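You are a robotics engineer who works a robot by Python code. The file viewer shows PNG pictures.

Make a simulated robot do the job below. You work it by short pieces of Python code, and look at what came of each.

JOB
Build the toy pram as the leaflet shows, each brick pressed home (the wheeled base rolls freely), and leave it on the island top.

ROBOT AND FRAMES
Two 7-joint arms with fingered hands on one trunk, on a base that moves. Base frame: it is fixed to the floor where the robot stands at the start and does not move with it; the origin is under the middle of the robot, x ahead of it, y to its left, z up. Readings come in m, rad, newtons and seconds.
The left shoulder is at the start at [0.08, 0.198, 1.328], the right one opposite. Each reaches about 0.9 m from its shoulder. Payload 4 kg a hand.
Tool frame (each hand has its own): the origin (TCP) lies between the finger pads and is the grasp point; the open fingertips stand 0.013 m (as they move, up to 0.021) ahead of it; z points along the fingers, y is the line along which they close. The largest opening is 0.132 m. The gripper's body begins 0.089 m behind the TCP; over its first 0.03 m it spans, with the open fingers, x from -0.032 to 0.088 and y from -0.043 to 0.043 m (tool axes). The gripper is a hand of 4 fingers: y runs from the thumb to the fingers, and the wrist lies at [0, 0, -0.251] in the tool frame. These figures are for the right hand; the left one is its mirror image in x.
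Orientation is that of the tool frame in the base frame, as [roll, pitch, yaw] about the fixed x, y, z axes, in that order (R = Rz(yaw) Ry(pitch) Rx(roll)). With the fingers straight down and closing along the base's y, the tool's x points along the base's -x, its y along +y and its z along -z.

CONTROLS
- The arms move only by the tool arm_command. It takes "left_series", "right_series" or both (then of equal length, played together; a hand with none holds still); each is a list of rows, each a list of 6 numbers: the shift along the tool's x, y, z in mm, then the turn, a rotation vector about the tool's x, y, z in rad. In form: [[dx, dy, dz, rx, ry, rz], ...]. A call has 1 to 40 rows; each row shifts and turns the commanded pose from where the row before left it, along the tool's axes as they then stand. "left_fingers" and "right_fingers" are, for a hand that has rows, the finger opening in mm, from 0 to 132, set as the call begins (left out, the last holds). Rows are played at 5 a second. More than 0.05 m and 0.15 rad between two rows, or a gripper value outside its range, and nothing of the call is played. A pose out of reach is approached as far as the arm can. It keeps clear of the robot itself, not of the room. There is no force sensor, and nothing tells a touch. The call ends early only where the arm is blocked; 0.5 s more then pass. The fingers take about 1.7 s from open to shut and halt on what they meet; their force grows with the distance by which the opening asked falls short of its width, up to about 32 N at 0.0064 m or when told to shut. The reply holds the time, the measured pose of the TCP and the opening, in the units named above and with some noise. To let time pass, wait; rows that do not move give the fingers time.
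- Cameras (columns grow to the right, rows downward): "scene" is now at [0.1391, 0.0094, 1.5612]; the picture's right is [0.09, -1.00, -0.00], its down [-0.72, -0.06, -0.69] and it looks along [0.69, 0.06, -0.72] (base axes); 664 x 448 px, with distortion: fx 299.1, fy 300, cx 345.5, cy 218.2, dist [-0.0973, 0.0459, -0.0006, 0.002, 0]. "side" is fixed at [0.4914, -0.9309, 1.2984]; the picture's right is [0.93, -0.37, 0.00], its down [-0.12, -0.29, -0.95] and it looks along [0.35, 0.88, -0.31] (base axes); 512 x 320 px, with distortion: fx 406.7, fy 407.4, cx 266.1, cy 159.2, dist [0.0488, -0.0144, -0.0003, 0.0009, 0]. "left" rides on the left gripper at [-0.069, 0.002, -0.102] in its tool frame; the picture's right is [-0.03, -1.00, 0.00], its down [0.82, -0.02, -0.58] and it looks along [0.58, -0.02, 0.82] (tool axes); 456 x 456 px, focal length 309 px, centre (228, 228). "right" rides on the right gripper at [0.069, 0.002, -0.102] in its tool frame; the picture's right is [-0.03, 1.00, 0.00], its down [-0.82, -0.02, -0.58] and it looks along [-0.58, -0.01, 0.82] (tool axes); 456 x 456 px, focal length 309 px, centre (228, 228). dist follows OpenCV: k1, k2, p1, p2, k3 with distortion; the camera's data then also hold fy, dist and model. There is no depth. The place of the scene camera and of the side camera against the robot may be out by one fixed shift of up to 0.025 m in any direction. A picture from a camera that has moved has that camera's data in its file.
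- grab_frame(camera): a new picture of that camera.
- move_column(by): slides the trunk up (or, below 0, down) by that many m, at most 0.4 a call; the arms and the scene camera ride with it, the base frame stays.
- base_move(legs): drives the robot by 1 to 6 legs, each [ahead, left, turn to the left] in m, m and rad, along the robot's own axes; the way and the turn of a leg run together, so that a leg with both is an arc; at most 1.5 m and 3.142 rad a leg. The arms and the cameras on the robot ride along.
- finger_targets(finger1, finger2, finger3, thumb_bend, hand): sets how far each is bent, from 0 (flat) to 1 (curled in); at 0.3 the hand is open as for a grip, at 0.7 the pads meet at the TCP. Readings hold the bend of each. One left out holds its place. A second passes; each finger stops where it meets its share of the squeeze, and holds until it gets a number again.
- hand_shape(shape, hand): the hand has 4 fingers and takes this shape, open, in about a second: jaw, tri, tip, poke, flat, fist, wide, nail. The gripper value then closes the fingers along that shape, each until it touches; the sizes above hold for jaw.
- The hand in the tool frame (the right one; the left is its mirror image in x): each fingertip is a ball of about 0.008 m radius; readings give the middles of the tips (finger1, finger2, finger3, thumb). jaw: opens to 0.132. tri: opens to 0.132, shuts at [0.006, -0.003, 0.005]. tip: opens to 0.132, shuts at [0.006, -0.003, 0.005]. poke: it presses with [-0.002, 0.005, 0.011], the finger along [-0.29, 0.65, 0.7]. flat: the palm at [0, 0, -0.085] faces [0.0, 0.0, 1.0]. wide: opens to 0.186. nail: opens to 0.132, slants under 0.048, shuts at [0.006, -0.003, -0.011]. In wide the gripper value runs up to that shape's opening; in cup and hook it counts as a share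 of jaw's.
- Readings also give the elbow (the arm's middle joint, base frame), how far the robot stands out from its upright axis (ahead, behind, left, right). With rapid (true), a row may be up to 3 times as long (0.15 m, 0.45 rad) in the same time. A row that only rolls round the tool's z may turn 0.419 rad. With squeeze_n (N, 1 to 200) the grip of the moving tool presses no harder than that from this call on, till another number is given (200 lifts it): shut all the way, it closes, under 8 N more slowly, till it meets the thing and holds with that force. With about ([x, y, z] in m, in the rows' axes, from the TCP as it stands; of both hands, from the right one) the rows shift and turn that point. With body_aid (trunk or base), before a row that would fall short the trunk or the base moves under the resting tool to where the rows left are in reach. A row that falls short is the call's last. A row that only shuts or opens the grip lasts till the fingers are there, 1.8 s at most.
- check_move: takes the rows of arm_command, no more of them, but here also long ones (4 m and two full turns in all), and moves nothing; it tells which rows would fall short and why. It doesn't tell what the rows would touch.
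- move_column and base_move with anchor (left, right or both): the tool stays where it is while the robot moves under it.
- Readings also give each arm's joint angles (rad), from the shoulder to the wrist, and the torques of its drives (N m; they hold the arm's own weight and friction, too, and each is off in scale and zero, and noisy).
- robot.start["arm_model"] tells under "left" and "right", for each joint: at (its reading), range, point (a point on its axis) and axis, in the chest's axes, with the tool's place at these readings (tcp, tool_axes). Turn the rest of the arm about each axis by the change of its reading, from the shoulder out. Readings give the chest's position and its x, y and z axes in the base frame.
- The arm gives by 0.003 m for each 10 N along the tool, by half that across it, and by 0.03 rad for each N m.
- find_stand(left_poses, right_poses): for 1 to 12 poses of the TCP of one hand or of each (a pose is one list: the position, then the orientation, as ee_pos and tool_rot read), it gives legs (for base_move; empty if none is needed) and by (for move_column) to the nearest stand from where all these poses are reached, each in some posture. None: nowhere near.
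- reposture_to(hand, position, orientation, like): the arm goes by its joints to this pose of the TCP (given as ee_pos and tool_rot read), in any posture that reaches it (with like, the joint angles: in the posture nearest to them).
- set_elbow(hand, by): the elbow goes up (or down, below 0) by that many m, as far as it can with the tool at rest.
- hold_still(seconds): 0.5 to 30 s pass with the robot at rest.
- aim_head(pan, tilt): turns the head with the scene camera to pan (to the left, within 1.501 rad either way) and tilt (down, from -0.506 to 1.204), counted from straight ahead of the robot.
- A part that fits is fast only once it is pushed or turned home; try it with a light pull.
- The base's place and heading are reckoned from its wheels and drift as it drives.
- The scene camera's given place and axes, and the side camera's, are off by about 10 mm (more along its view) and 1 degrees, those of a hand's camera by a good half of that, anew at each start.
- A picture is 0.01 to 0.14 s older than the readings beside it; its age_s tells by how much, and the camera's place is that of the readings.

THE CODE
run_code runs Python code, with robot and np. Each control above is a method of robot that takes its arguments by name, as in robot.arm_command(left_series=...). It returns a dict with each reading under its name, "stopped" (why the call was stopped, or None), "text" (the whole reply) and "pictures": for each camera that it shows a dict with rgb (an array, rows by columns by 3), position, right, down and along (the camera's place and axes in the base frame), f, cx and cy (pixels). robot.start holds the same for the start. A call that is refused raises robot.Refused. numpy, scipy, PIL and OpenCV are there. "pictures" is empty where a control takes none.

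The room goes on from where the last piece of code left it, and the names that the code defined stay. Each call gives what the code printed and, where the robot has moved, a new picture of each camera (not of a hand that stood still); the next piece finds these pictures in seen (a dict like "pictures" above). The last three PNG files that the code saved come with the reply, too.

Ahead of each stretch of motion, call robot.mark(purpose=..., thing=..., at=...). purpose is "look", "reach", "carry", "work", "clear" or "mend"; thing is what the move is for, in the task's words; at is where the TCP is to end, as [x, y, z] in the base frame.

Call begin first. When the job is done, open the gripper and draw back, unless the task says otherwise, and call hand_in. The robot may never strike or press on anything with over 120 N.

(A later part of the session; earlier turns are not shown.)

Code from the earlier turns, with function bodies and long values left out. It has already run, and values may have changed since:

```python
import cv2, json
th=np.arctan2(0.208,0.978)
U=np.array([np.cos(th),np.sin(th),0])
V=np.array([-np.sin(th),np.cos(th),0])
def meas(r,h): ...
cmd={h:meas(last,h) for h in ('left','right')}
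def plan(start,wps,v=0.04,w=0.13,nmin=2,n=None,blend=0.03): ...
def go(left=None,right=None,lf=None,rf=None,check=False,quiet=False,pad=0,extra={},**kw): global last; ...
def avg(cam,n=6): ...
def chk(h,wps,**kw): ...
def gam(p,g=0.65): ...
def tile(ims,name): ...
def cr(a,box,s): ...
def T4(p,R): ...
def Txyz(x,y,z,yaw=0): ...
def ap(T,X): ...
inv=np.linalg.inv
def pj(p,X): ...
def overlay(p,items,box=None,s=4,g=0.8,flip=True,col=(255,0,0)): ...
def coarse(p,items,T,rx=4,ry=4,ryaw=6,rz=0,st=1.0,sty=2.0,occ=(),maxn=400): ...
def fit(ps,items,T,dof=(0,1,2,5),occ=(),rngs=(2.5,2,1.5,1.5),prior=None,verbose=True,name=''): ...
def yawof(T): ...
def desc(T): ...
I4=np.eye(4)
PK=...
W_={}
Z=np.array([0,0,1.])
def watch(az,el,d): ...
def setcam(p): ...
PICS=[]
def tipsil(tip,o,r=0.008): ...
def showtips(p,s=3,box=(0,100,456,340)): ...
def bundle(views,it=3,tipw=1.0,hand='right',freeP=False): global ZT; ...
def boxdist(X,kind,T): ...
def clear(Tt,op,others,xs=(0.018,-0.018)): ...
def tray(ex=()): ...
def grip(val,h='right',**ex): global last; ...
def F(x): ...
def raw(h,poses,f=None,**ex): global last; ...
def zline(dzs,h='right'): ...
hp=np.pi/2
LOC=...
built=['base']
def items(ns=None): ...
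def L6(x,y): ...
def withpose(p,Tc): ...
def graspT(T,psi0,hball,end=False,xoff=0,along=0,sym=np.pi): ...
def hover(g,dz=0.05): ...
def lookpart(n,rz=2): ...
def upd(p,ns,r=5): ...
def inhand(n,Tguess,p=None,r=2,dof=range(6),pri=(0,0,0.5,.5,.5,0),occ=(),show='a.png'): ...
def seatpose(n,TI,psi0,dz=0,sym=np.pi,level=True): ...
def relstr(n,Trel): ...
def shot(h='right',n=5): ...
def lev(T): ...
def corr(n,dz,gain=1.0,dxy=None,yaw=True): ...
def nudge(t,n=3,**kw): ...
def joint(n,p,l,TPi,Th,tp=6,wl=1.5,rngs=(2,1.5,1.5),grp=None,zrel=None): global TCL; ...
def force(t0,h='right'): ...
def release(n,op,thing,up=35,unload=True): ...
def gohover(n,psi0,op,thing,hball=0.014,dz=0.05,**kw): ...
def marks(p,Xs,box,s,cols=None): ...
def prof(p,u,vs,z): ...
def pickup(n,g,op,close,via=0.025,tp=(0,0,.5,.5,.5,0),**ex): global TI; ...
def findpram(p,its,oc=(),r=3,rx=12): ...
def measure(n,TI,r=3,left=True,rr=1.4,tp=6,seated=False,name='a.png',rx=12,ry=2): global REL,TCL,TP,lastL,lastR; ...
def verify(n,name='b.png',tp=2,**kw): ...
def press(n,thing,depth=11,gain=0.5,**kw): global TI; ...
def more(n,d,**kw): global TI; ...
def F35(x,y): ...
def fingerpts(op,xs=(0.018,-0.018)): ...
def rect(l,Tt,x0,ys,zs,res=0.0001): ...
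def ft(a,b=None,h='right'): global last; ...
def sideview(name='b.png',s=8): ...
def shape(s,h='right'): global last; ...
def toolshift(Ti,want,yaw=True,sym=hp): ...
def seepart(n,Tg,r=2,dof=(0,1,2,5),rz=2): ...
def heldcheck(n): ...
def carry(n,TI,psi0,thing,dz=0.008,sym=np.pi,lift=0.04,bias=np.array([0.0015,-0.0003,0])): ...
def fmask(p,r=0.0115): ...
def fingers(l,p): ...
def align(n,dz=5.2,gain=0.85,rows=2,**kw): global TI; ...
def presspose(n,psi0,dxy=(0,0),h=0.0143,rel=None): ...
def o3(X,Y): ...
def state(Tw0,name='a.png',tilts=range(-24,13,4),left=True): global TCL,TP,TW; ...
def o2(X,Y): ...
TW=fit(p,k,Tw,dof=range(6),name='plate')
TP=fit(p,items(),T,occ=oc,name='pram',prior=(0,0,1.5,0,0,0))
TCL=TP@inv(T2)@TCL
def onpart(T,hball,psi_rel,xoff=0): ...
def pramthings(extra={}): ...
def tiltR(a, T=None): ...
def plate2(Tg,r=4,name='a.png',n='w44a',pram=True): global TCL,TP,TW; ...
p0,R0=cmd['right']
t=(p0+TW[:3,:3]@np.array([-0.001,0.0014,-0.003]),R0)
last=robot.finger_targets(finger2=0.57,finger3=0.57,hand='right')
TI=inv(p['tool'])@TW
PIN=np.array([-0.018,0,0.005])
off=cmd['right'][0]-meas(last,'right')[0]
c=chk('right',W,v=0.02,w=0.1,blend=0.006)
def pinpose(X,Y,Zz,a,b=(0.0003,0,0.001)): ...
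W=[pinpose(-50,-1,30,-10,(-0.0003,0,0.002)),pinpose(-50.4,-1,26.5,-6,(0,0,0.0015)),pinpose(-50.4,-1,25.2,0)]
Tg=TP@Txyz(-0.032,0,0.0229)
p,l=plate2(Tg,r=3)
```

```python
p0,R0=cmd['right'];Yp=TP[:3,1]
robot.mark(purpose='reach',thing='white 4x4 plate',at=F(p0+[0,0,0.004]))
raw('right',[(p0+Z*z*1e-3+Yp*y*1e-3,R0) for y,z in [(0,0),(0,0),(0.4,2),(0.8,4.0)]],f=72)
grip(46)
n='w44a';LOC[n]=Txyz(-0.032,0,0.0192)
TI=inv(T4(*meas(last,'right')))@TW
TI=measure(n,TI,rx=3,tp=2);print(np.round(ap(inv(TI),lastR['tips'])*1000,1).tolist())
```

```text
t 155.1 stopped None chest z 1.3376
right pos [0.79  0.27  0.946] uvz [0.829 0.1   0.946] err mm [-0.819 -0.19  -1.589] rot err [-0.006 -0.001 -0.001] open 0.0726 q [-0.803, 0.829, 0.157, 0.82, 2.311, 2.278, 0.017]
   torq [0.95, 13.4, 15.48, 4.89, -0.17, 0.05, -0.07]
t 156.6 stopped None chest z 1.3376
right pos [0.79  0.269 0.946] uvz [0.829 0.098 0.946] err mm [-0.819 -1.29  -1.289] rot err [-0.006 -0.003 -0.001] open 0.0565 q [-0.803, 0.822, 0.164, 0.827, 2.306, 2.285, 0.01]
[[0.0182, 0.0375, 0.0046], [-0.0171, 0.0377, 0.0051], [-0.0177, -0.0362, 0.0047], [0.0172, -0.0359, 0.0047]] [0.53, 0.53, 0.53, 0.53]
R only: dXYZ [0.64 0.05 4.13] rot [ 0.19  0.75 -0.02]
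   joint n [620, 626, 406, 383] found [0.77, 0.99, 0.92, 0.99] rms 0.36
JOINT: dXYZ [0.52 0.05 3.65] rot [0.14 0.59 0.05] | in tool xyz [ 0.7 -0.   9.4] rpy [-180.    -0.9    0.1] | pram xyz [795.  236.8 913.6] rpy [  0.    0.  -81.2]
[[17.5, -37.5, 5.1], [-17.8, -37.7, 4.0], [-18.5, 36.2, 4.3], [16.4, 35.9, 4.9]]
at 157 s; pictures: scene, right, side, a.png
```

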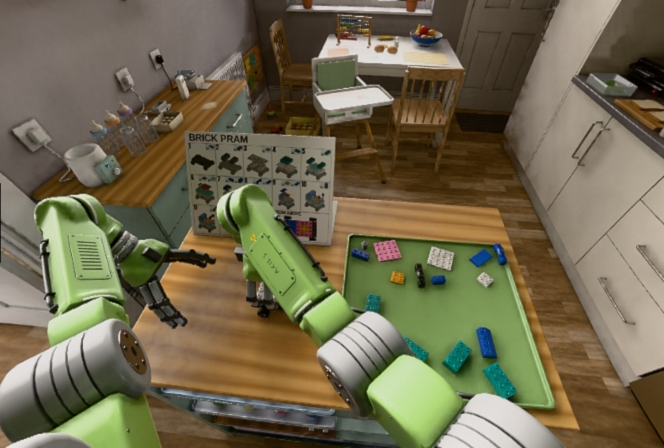

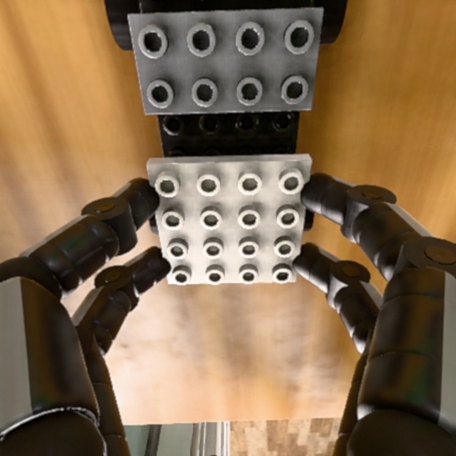

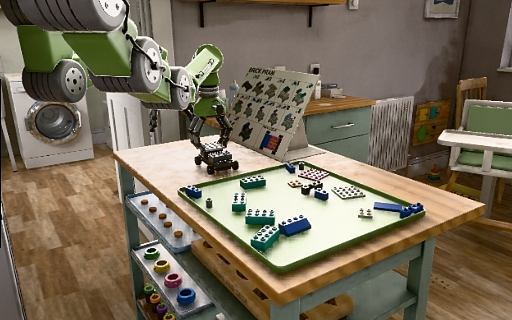

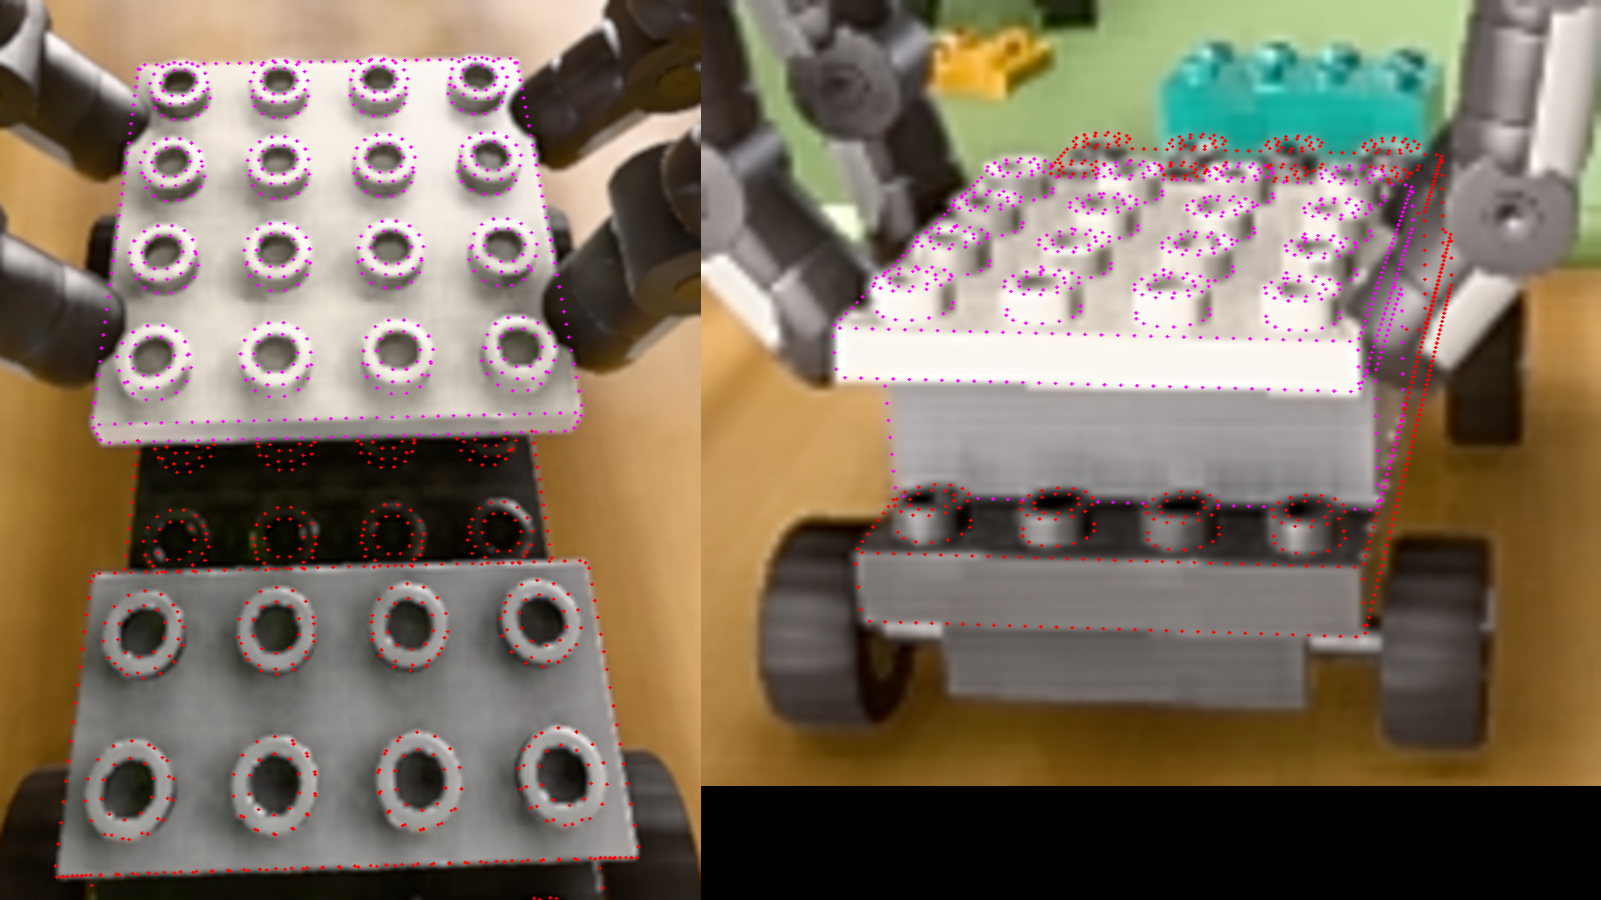

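```python
robot.mark(purpose='work',thing='white 4x4 plate',at=F(corr(n,0)[0]));T0=list(last['right_joint torques'])
raw('right',[corr(n,d,0.5) for d in (2,0,-3,-6,-9,-11)]);print('F',force(T0),last['right_fingertips'])
TI=measure(n,TI,rx=5,name='b.png',tp=2,rr=2.1);print(np.round(ap(inv(TI),lastR['tips'])*1000,1).tolist())
```

```text
t 158.1 stopped None chest z 1.3383
right pos [0.789 0.272 0.943] uvz [0.829 0.102 0.943] err mm [-1.555  1.556 10.365] rot err [ 0.001 -0.002  0.002] open 0.0568 q [-0.803, 0.841, 0.138, 0.813, 2.339, 2.241, 0.042]
   torq [1.42, 6.71, 5.9, 0.95, -0.8, -0.69, 0.01]
F 15.68683485995645 [[0.0182, 0.0375, 0.0046], [-0.0171, 0.0377, 0.0051], [-0.018, -0.0354, 0.0038], [0.0179, -0.0349, 0.0036]]
R only: dXYZ [0.59 0.1  2.85] rot [ 0.23  0.85 -0.  ]
   joint n [610, 606, 427, 397] found [0.77, 0.97, 0.92, 0.98] rms 0.36
JOINT: dXYZ [0.67 0.1  2.96] rot [0.19 0.7  0.  ] | in tool xyz [0.9 0.3 7.7] rpy [-180.    -0.6    0.1] | pram xyz [793.9 239.9 912.9] rpy [  0.    0.  -81.1]
[[17.3, -37.1, 3.3], [-18.0, -37.4, 2.4], [-19.0, 35.7, 3.7], [16.9, 35.3, 4.3]]
at 158 s; pictures: scene, right, side, b.png
```

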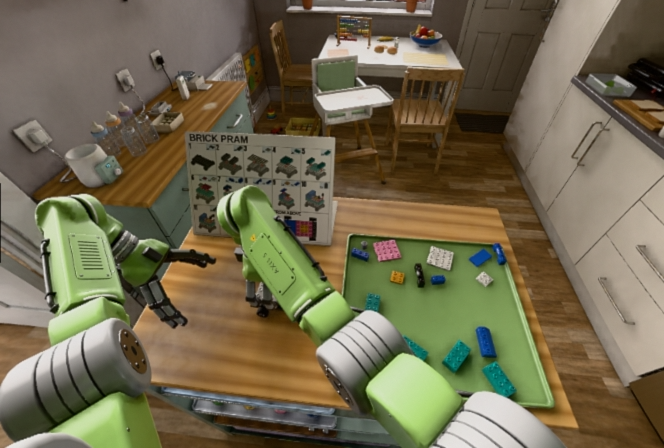

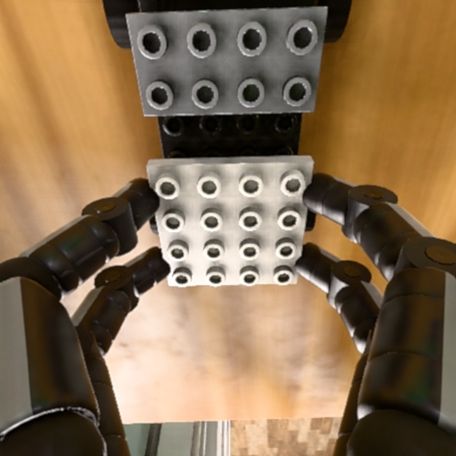

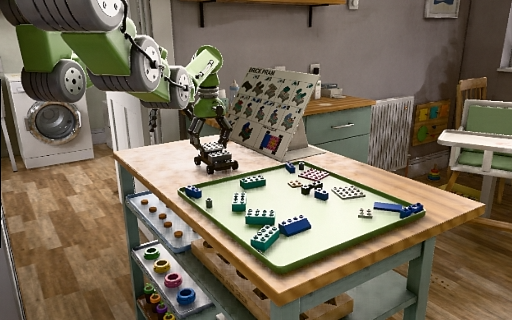

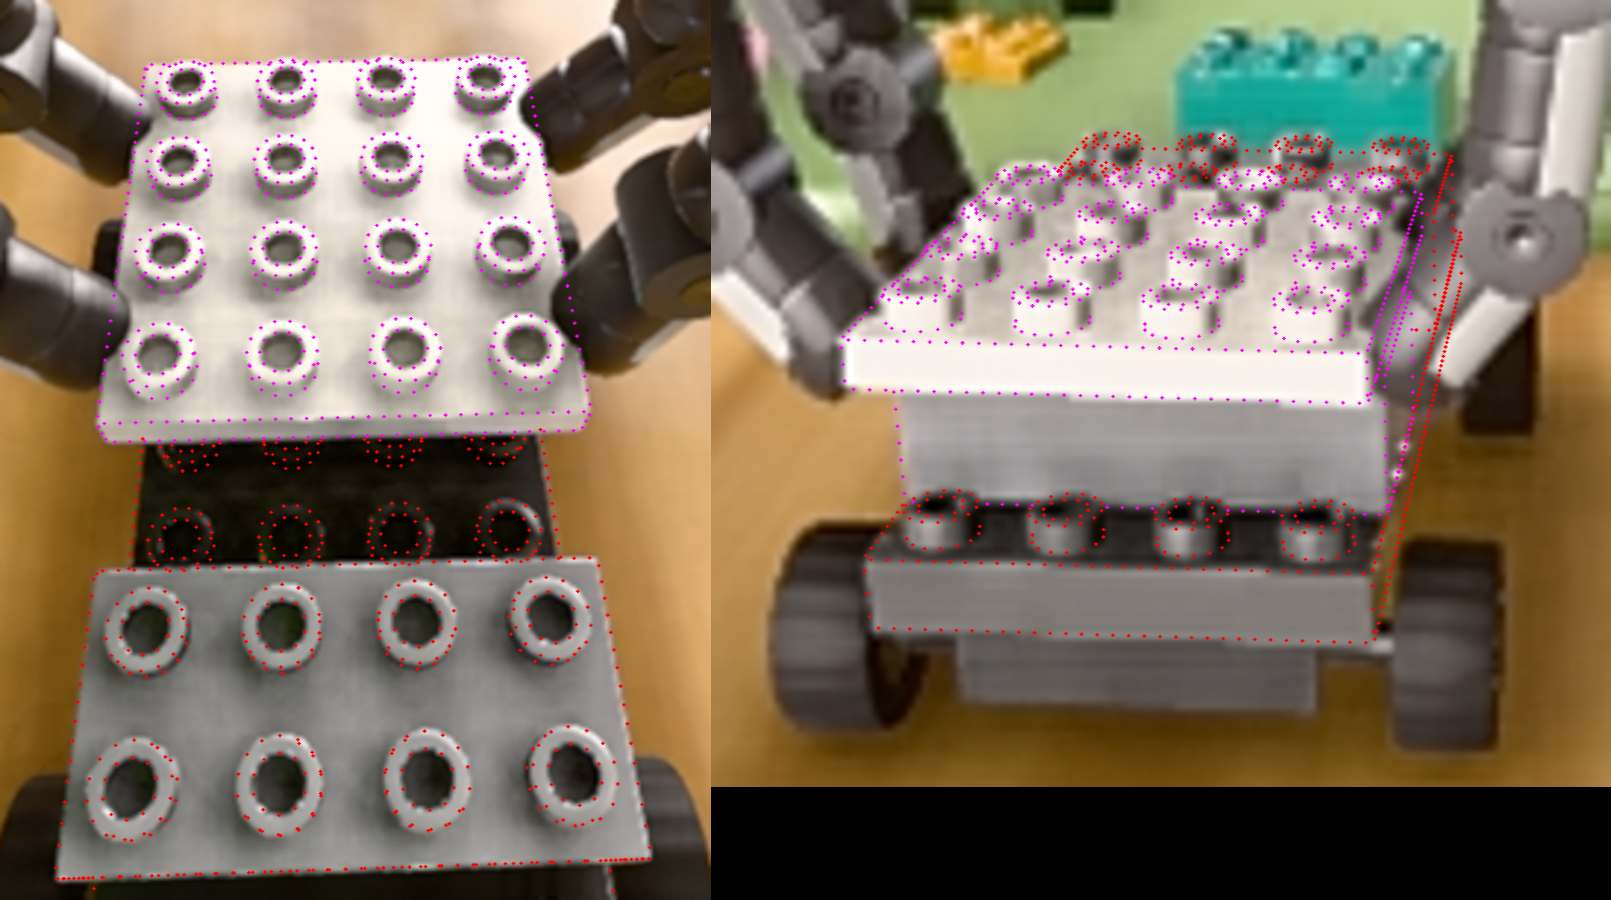

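```python
more(n,6,tp=2,rr=2.8);print(np.round(ap(inv(TI),lastR['tips'])*1000,1).tolist())
```

```text
t 159.0 stopped None chest z 1.3384
right pos [0.791 0.272 0.94 ] uvz [0.83  0.101 0.94 ] err mm [-0.155  1.256 13.065] rot err [ 0.002 -0.004  0.003] open 0.0568 q [-0.803, 0.845, 0.127, 0.808, 2.349, 2.222, 0.052]
   torq [2.69, 5.34, 3.4, 0.46, -1.18, -1.22, -0.03]
F 18.895755546167926 [[0.0182, 0.0375, 0.0046], [-0.0171, 0.0377, 0.0051], [-0.018, -0.0354, 0.0038], [0.0179, -0.0349, 0.0036]]
R only: dXYZ [ 0.05  0.12 -0.13] rot [0.42 0.5  0.  ]
   joint n [607, 602, 447, 385] found [0.78, 0.98, 0.93, 0.99] rms 0.36
JOINT: dXYZ [0.24 0.13 0.2 ] rot [ 0.48  0.27 -0.04] | in tool xyz [1.  0.5 7.3] rpy [-179.8   -0.2    0.2] | pram xyz [795.2 239.  912.8] rpy [  0.   0. -81.]
[[17.3, -37.0, 2.9], [-18.0, -37.3, 2.3], [-19.1, 35.8, 3.3], [16.8, 35.5, 3.7]]
at 159 s; pictures: scene, right, side, b.png
```

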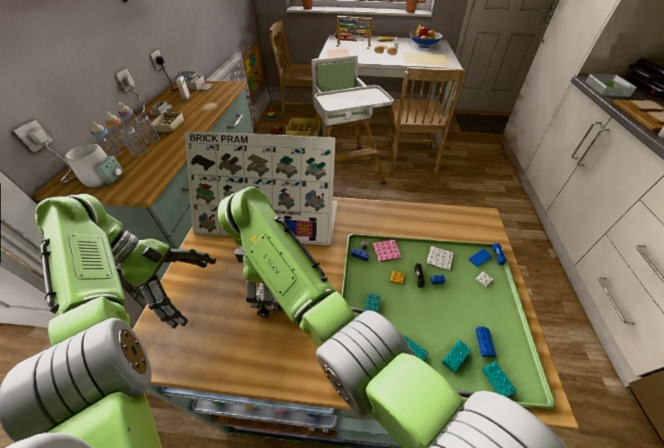

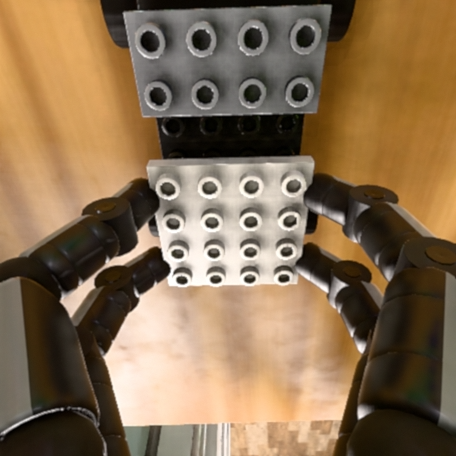

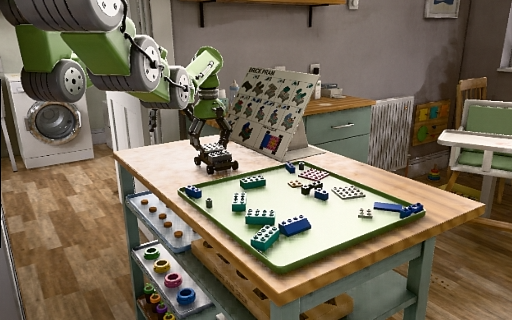

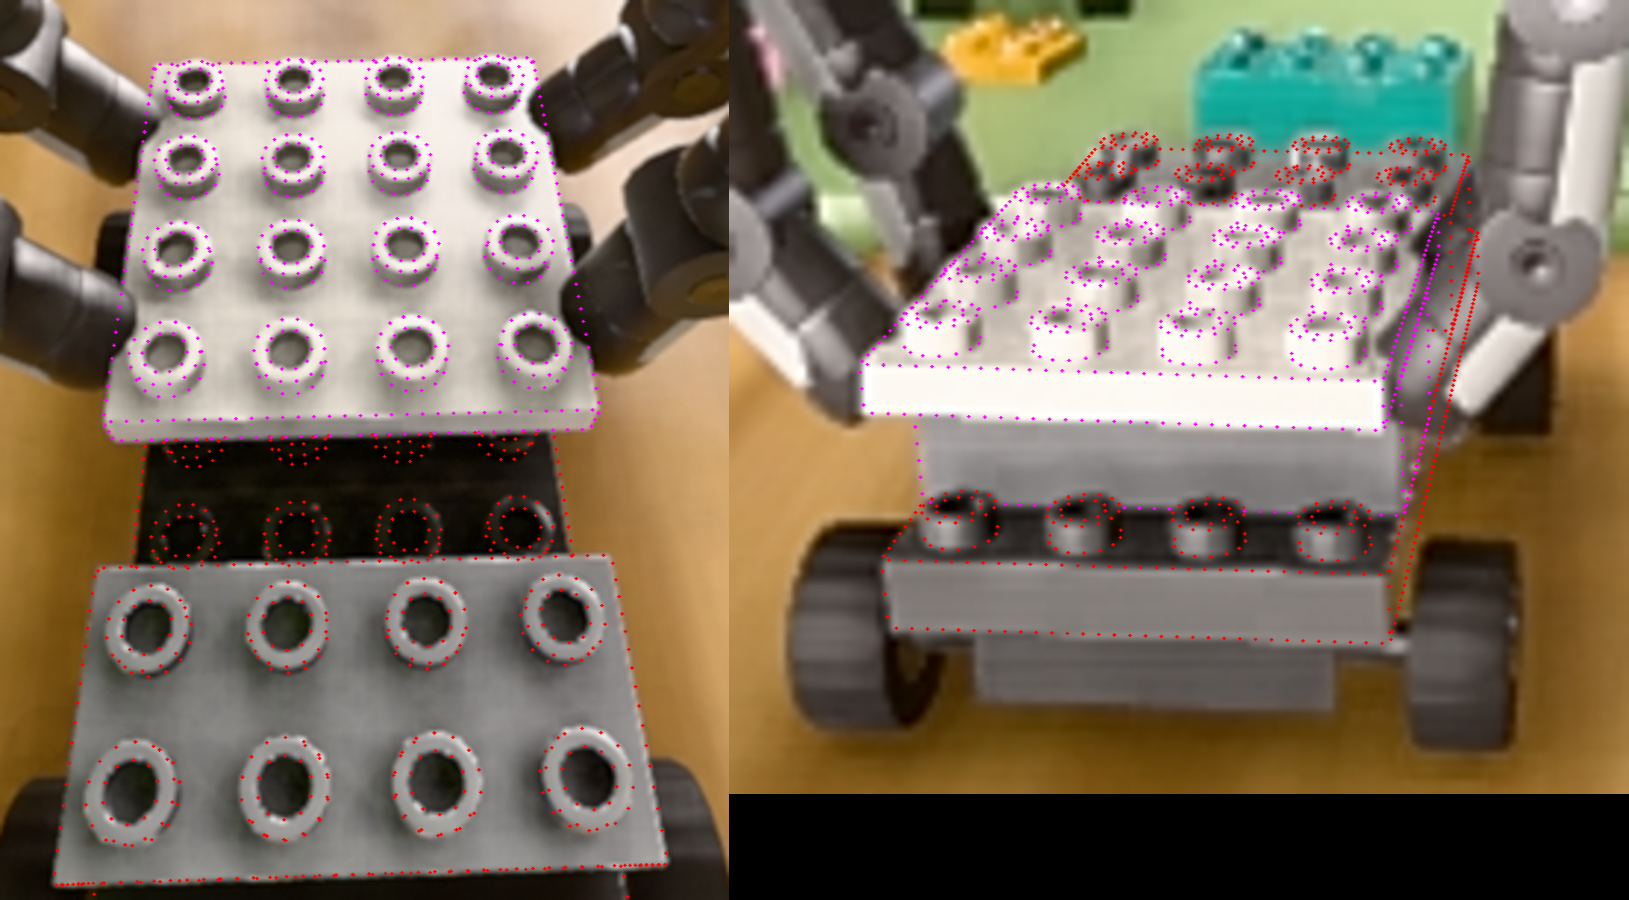

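```python
more(n,4,tp=2,rr=1.4);print(np.round(ap(inv(TI),lastR['tips'])*1000,1).tolist())
```

```text
t 159.6 stopped None chest z 1.3386
right pos [0.79  0.273 0.938] uvz [0.829 0.103 0.938] err mm [-0.955  2.656 15.765] rot err [ 0.003 -0.002  0.002] open 0.0568 q [-0.803, 0.857, 0.119, 0.798, 2.361, 2.206, 0.063]
   torq [2.33, 2.53, 0.05, -1.06, -1.35, -1.34, -0.02]
F 24.373078273687472 [[0.0182, 0.0375, 0.0046], [-0.0171, 0.0377, 0.0051], [-0.018, -0.0354, 0.0038], [0.0179, -0.0349, 0.0036]]
R only: dXYZ [ 0.09  0.11 -0.45] rot [ 0.07 -0.09 -0.06]
   joint n [598, 598, 453, 400] found [0.79, 0.98, 0.94, 0.97] rms 0.35
JOINT: dXYZ [ 0.23  0.13 -0.24] rot [ 0.02 -0.24 -0.09] | in tool xyz [1.  0.6 6.9] rpy [179.9   0.4   0.2] | pram xyz [794.3 240.4 912.4] rpy [  0.   0. -81.]
[[17.3, -36.9, 2.1], [-18.0, -37.2, 1.8], [-19.1, 35.9, 3.3], [16.8, 35.5, 3.2]]
at 160 s; pictures: scene, side, b.png
```

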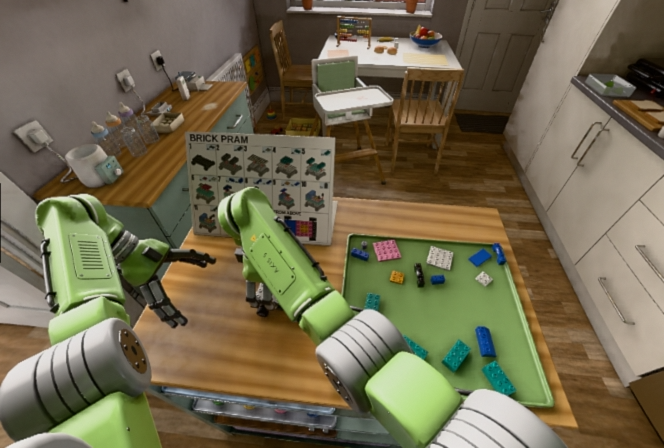

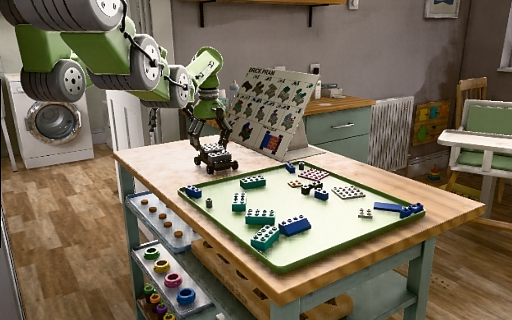

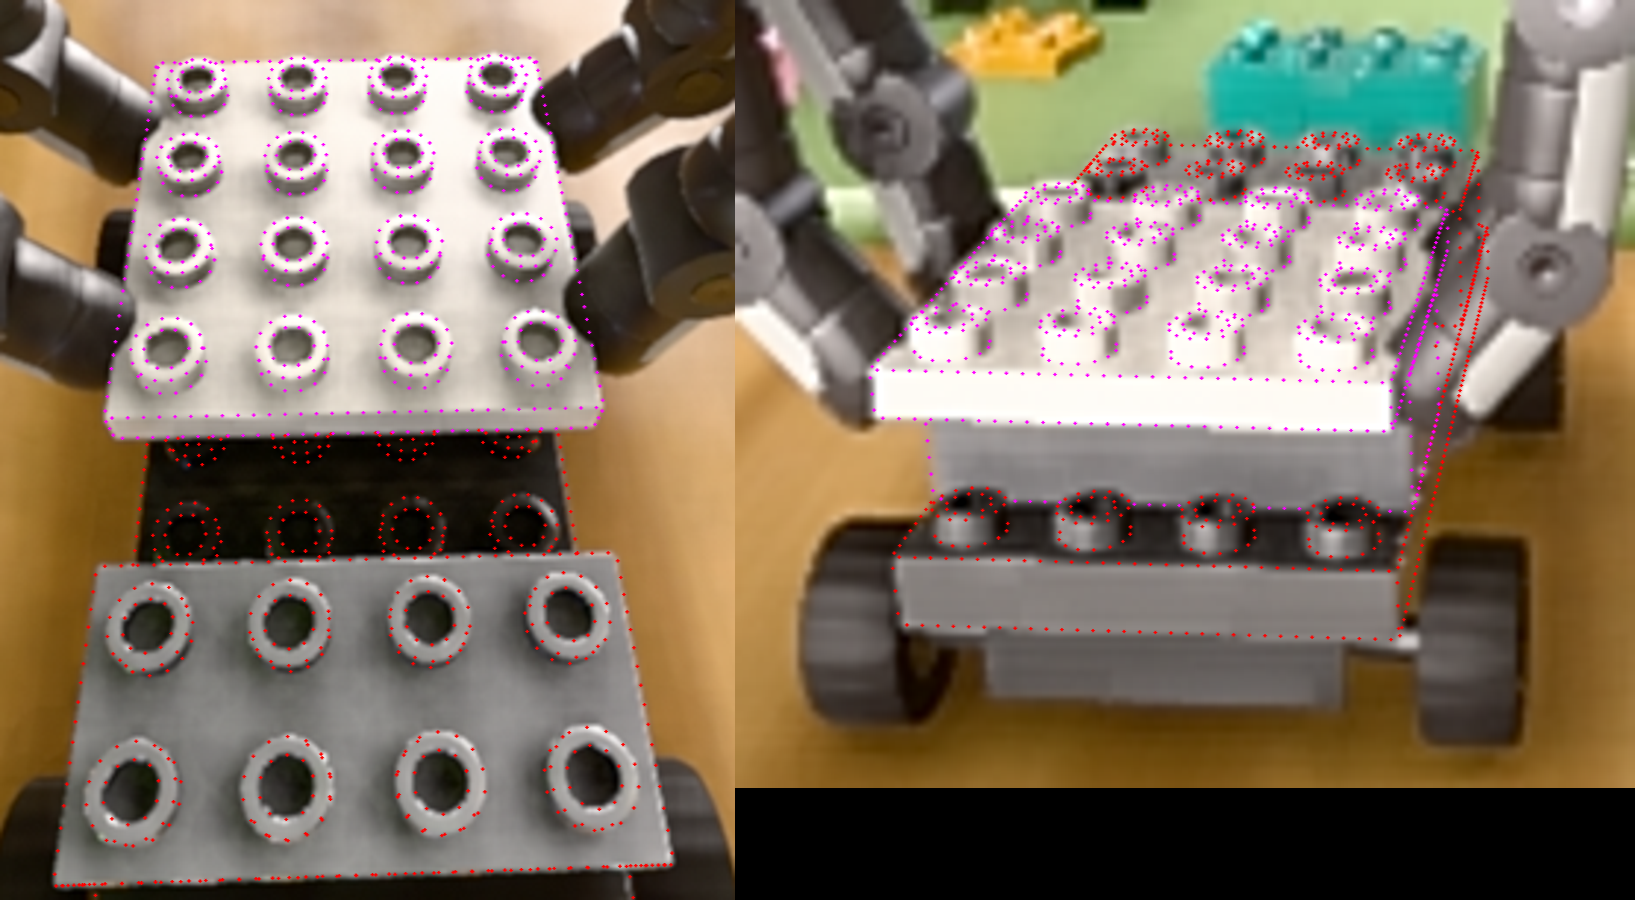

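```python
release(n,80,'white 4x4 plate',up=32)
verify(n)
```

```text
t 160.5 stopped None chest z 1.3374
right pos [0.792 0.269 0.94 ] uvz [0.83  0.099 0.94 ] err mm [ 0.745 -0.844  2.7  ] rot err [-0.007 -0.     0.   ] open 0.0568 q [-0.803, 0.829, 0.148, 0.817, 2.327, 2.255, 0.031]
   torq [0.4, 11.03, 13.65, 4.6, -0.09, 0.37, -0.08]
t 163.3 stopped None chest z 1.3377
right pos [0.788 0.271 0.969] uvz [0.827 0.101 0.969] err mm [-3.055  0.556 -0.   ] rot err [-0.007 -0.     0.   ] open 0.0778 q [-0.806, 0.822, 0.216, 0.824, 2.248, 2.37, -0.044]
   torq [0.56, 13.56, 15.88, 4.9, -0.35, 0.29, -0.08]
R only: dXYZ [ 0.27 -0.04 -0.43] rot [ 0.05 -0.35  0.04]
   joint n [547, 683, 585, 516] found [0.79, 0.98, 0.93, 0.98] rms 0.34
JOINT: dXYZ [ 0.3   0.01 -0.29] rot [ 0.04 -0.36  0.01] | in tool xyz [ 2.5 -1.  37. ] rpy [-179.9   -0.     0.2] | pram xyz [794.  236.9 913.3] rpy [  0.    0.  -81.3]
at 163 s; pictures: scene, right, side, b.png
```

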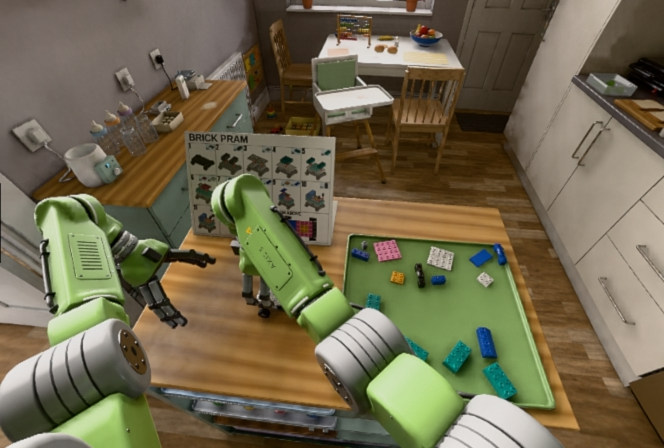

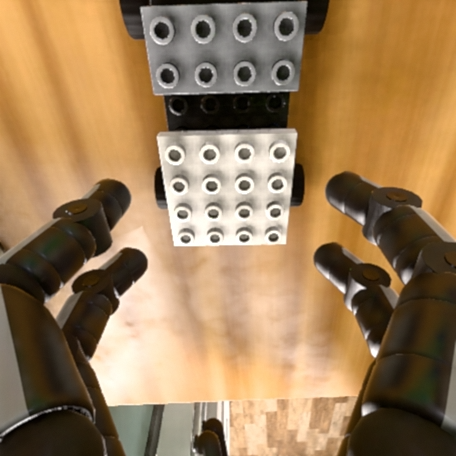

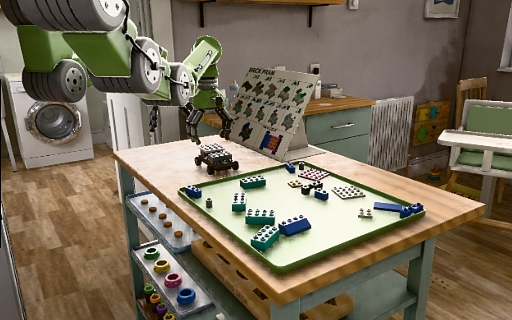

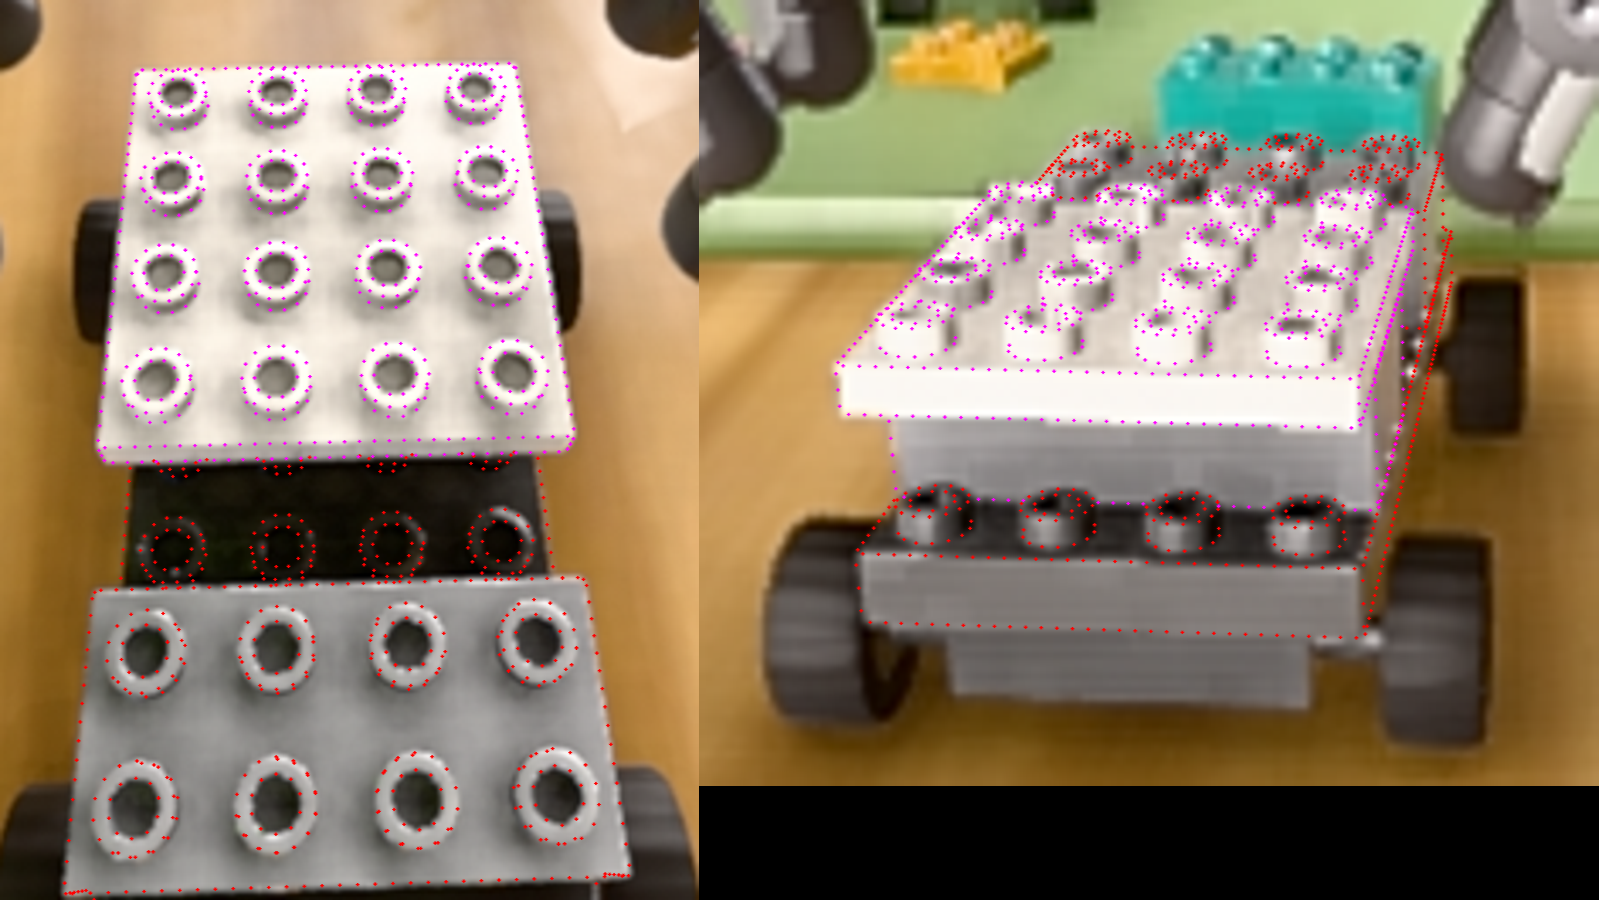

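```python
built.append('w44a')
for k_ in ('greyA','greyB','w44a'): W_.pop(k_,None)
sel=[q for q in PICS if q.get('hand')=='right' and 107<q['t']<114]
for q in sel: print(q['t'],desc(q['tool']),desc(q['cmd']))
tile([cr(gam(q,.8),(110,130,350,370),2.2).rotate(180) for q in sel],'a.png')
l=withpose(avg('left',8),TCL);c=pj(l,meas(last,'right')[0][None])[0].astype(int);cr(gam(l,.7),(c[0]-90,c[1]-30,c[0]+90,c[1]+60),8).rotate(180).save('b.png')
for m in W_: print(m,round(W_[m][:3,3]@U,3),round(W_[m][:3,3]@V,3),round(np.degrees(yawof(W_[m])-th)))
```

```text
107.7 xyz [626.6 272.2 924.9] rpy [-179.8    0.2 -177. ] xyz [628.1 272.6 925. ] rpy [ 180.     0.  -176.9]
110.1 xyz [625.8 274.8 906.4] rpy [ 179.6    0.7 -176.9] xyz [627.9 272.3 899.4] rpy [-180.     0.  -176.8]
111.8 xyz [712.3 254.1 967.5] rpy [-179.9   -0.1 -167.3] xyz [716.2 252.2 964.1] rpy [-180.     0.  -167.3]
113.8 xyz [715.2 252.3 981.5] rpy [-179.7   -0.1 -167.4] xyz [716.2 252.2 982.1] rpy [-180.     0.  -167.3]
pink 1.012 -0.177 -74
w44b 0.997 -0.324 -107
tile 1.011 -0.439 128
w22 0.94 -0.435 -137
yel 0.925 -0.203 -102
b12 0.922 -0.308 -80
karch 0.932 -0.261 5
slope 0.766 -0.401 2
tealD 0.686 -0.409 28
cylB 0.671 -0.195 -89
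tealB 0.733 -0.23 -124
tealC 0.729 -0.327 -40
b13a 0.985 -0.102 -110
cylA 1.021 -0.111 -85
tealA 0.83 -0.139 -188
b13b 0.67 -0.109 -78
barch 1.024 -0.495 1
at 163 s; pictures: b.png
```

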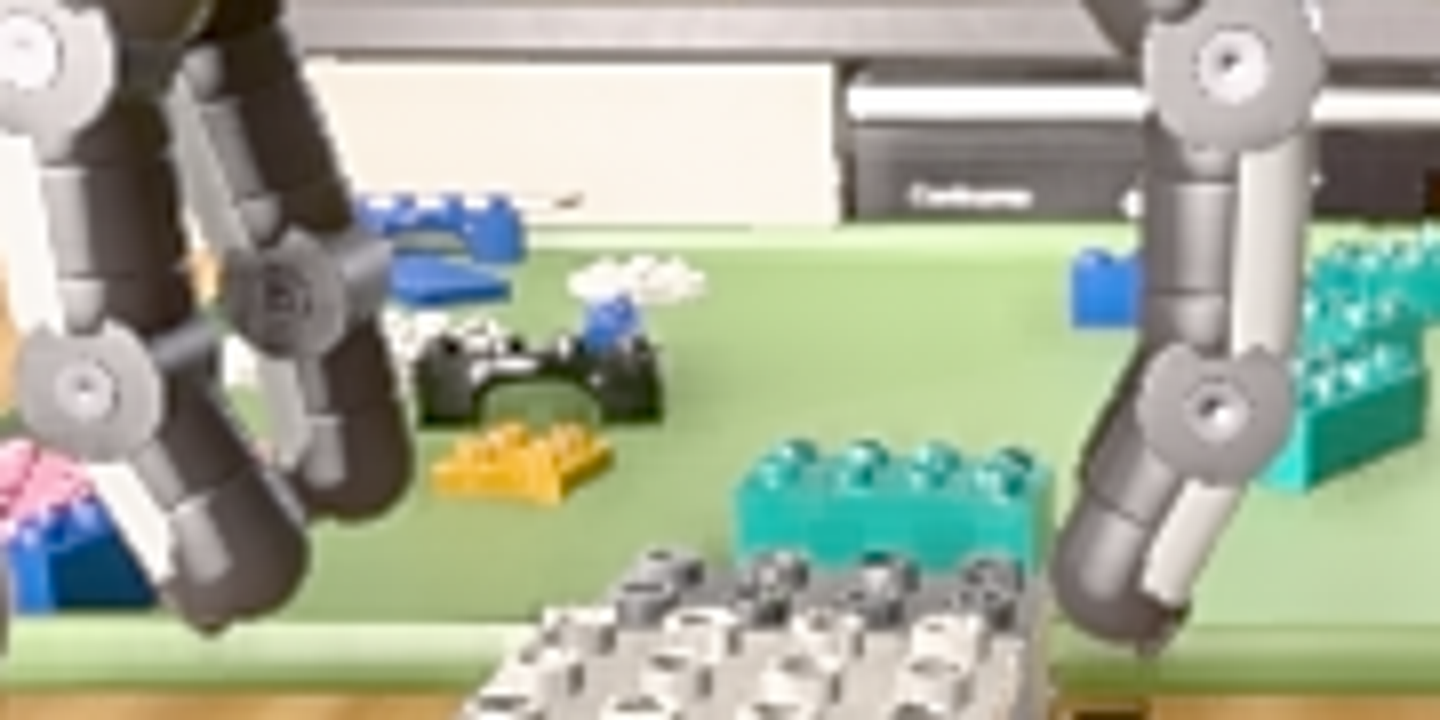

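```python
n='w44b'
res=gohover(n,np.radians(-17),88,'second white 4x4 plate',hball=0.026,dz=0.03,xoff=-0.018,sym=hp)
```

```text
(17, 'every row is in reach') psi -16.98703400259378
t 167.6 stopped None chest z 1.3372
right pos [ 1.023 -0.11   0.946] uvz [ 0.978 -0.32   0.946] err mm [-1.79  -2.088 -0.212] rot err [-0.006  0.     0.002] open 0.0838 q [-0.014, 0.73, 0.14, 1.045, 2.178, 2.464, 0.906]
w44b xyz [1043.3 -111.6  885.1] rpy [  0.   0. -95.] n 688 rms 0.32 found 0.96
 was xyz [1042.9 -109.5  884.9] rpy [  0.   0. -95.]
at 168 s; pictures: scene, right, side, a.png
```

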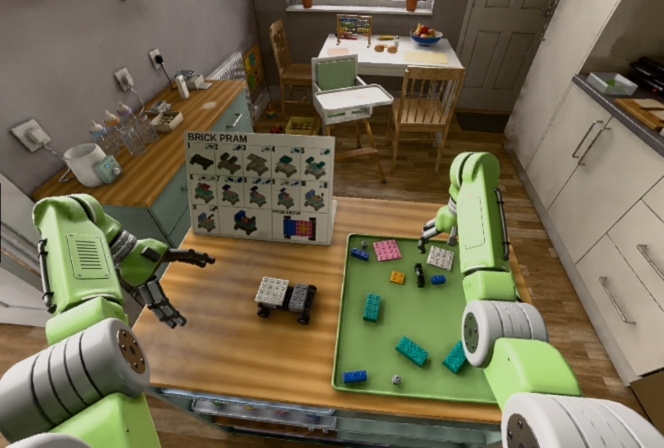

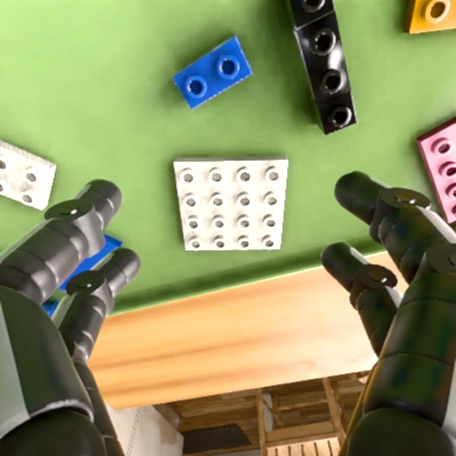

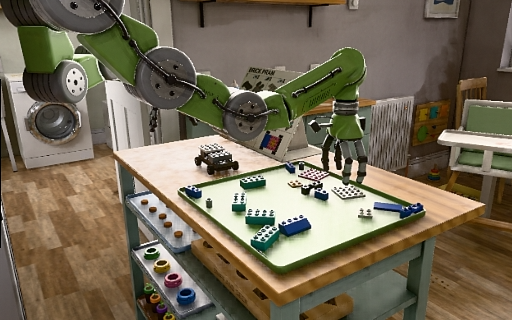

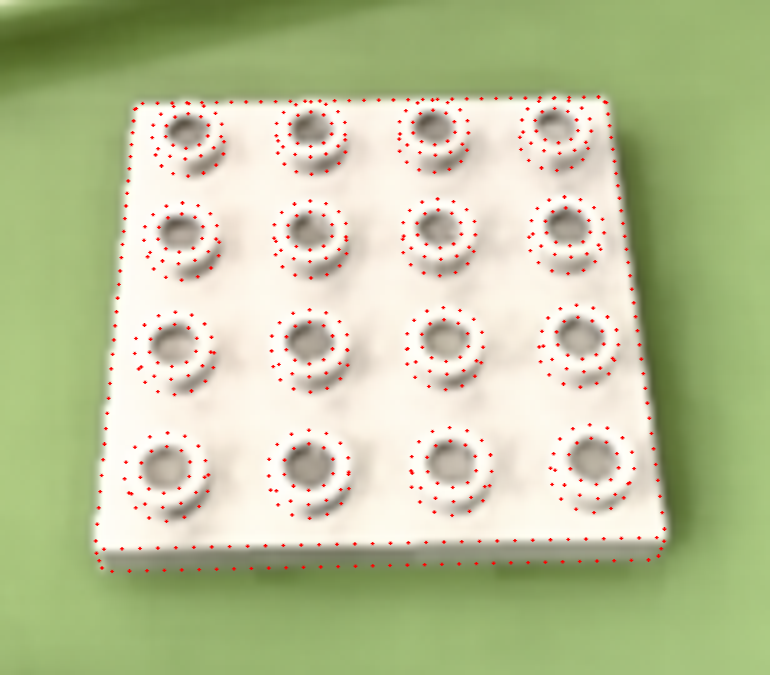

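```python
p,T=res;W_[n]=T;upd(p,['b12','karch'],3)
g=graspT(T,np.radians(-17),0.025,xoff=-0.0185,sym=hp);g=(g[0]+[0.0015,0.0012,0.0003],g[1])
print(clear(T4(*g),0.088,tray([n])))
go(right=[g],v=0.015)
p,T,Ti=seepart(n,W_[n]);W_[n]=T
```

```text
b12 xyz [ 966.2 -111.8  884.9] rpy [  0.    0.  -67.3] n 162 rms 0.57 found 0.94
   was xyz [ 966.3 -109.6  884.9] rpy [  0.    0.  -67.5]
karch xyz [966.1 -63.  884.9] rpy [ 0.   0.  17.5] n 193 rms 0.52 found 0.77
   was xyz [965.8 -60.9 884.9] rpy [ 0.   0.  17.2]
[(7.9, 'karch'), (31.9, 'tile'), (35.2, 'b12')]
t 168.8 stopped None chest z 1.3372
right pos [ 1.026 -0.11   0.915] uvz [ 0.98  -0.321  0.915] err mm [-0.909 -1.303 -0.652] rot err [-0.006 -0.003  0.005] open 0.0838 q [-0.014, 0.74, 0.07, 1.026, 2.283, 2.316, 1.011]
w44b xyz [1044.8 -110.7  885.5] rpy [  0.    0.  -94.9] n 679 rms 0.40 found 0.98
  in tool xyz [-19.2   1.2  29.3] rpy [179.8  -0.3 -89.8] 0.0838
at 169 s; pictures: scene, right, side
```

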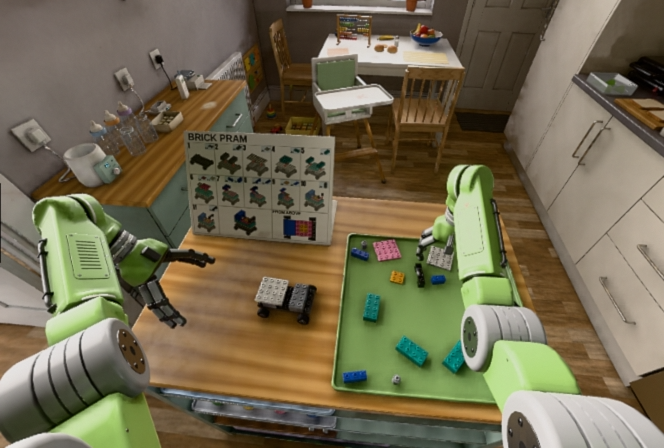

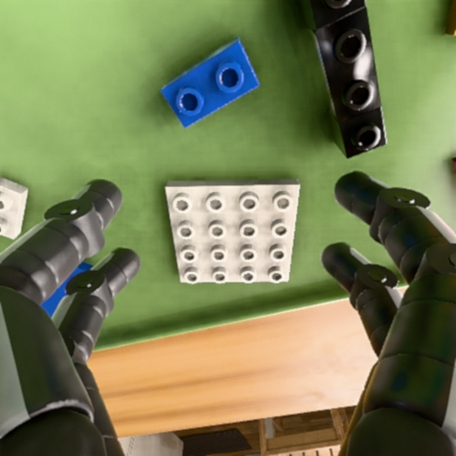

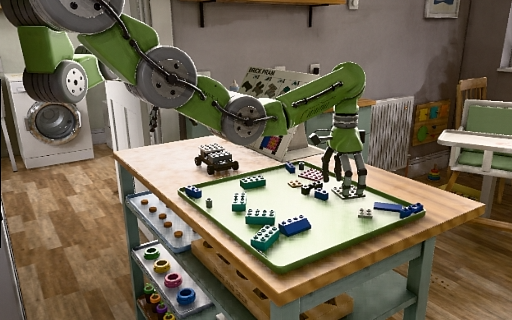

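```python
shape('flat')
def fmask_flat(p):
    m=np.zeros((456,456),np.uint8)
    for i,t in enumerate(p['tips']):
        s=1 if i<2 else -1;kn=np.array([t[0],s*.03,-.085])
        for f in np.linspace(0,1,30):
            X=ap(p['tool'],(t+(kn-t)*f)[None]);dep=((X-p['position'])@p['_R'])[0,2];u,v=pj(p,X)[0]
            cv2.circle(m,(int(u),int(v)),int((0.0095+0.003*min(1,f*4))*p['f']/dep*1.06),1,-1)
    p['mask']=m>0
p=shot();fmask_flat(p);k=[(PK[n],I4)]
T=fit(p,k,coarse(p,k,W_[n],4,4,4,1,1,1),dof=range(6),name=n,prior=(0,0,.3,.3,.3,0));print('in tool',desc(inv(p['tool'])@T))
overlay(p,[(PK[n],T)],box=(130,140,340,330),s=4.5).save('a.png')
```

```text
t 169.7 None flat [[0.0185, 0.0317, 0.0156], [-0.0177, 0.023, 0.0156], [-0.0177, -0.0231, 0.0154], [0.0183, 0.0239, 0.0035]] [0.52, 0.56, 0.56, 0.7] 0.0 z 0.9169
w44b xyz [1044.2 -111.6  886. ] rpy [ -0.5   0.1 -94.3] n 163 rms 0.33 found 0.96
in tool xyz [-18.   -0.2  31. ] rpy [179.2  -0.3 -90.4]
at 170 s; pictures: scene, right, side, a.png
```

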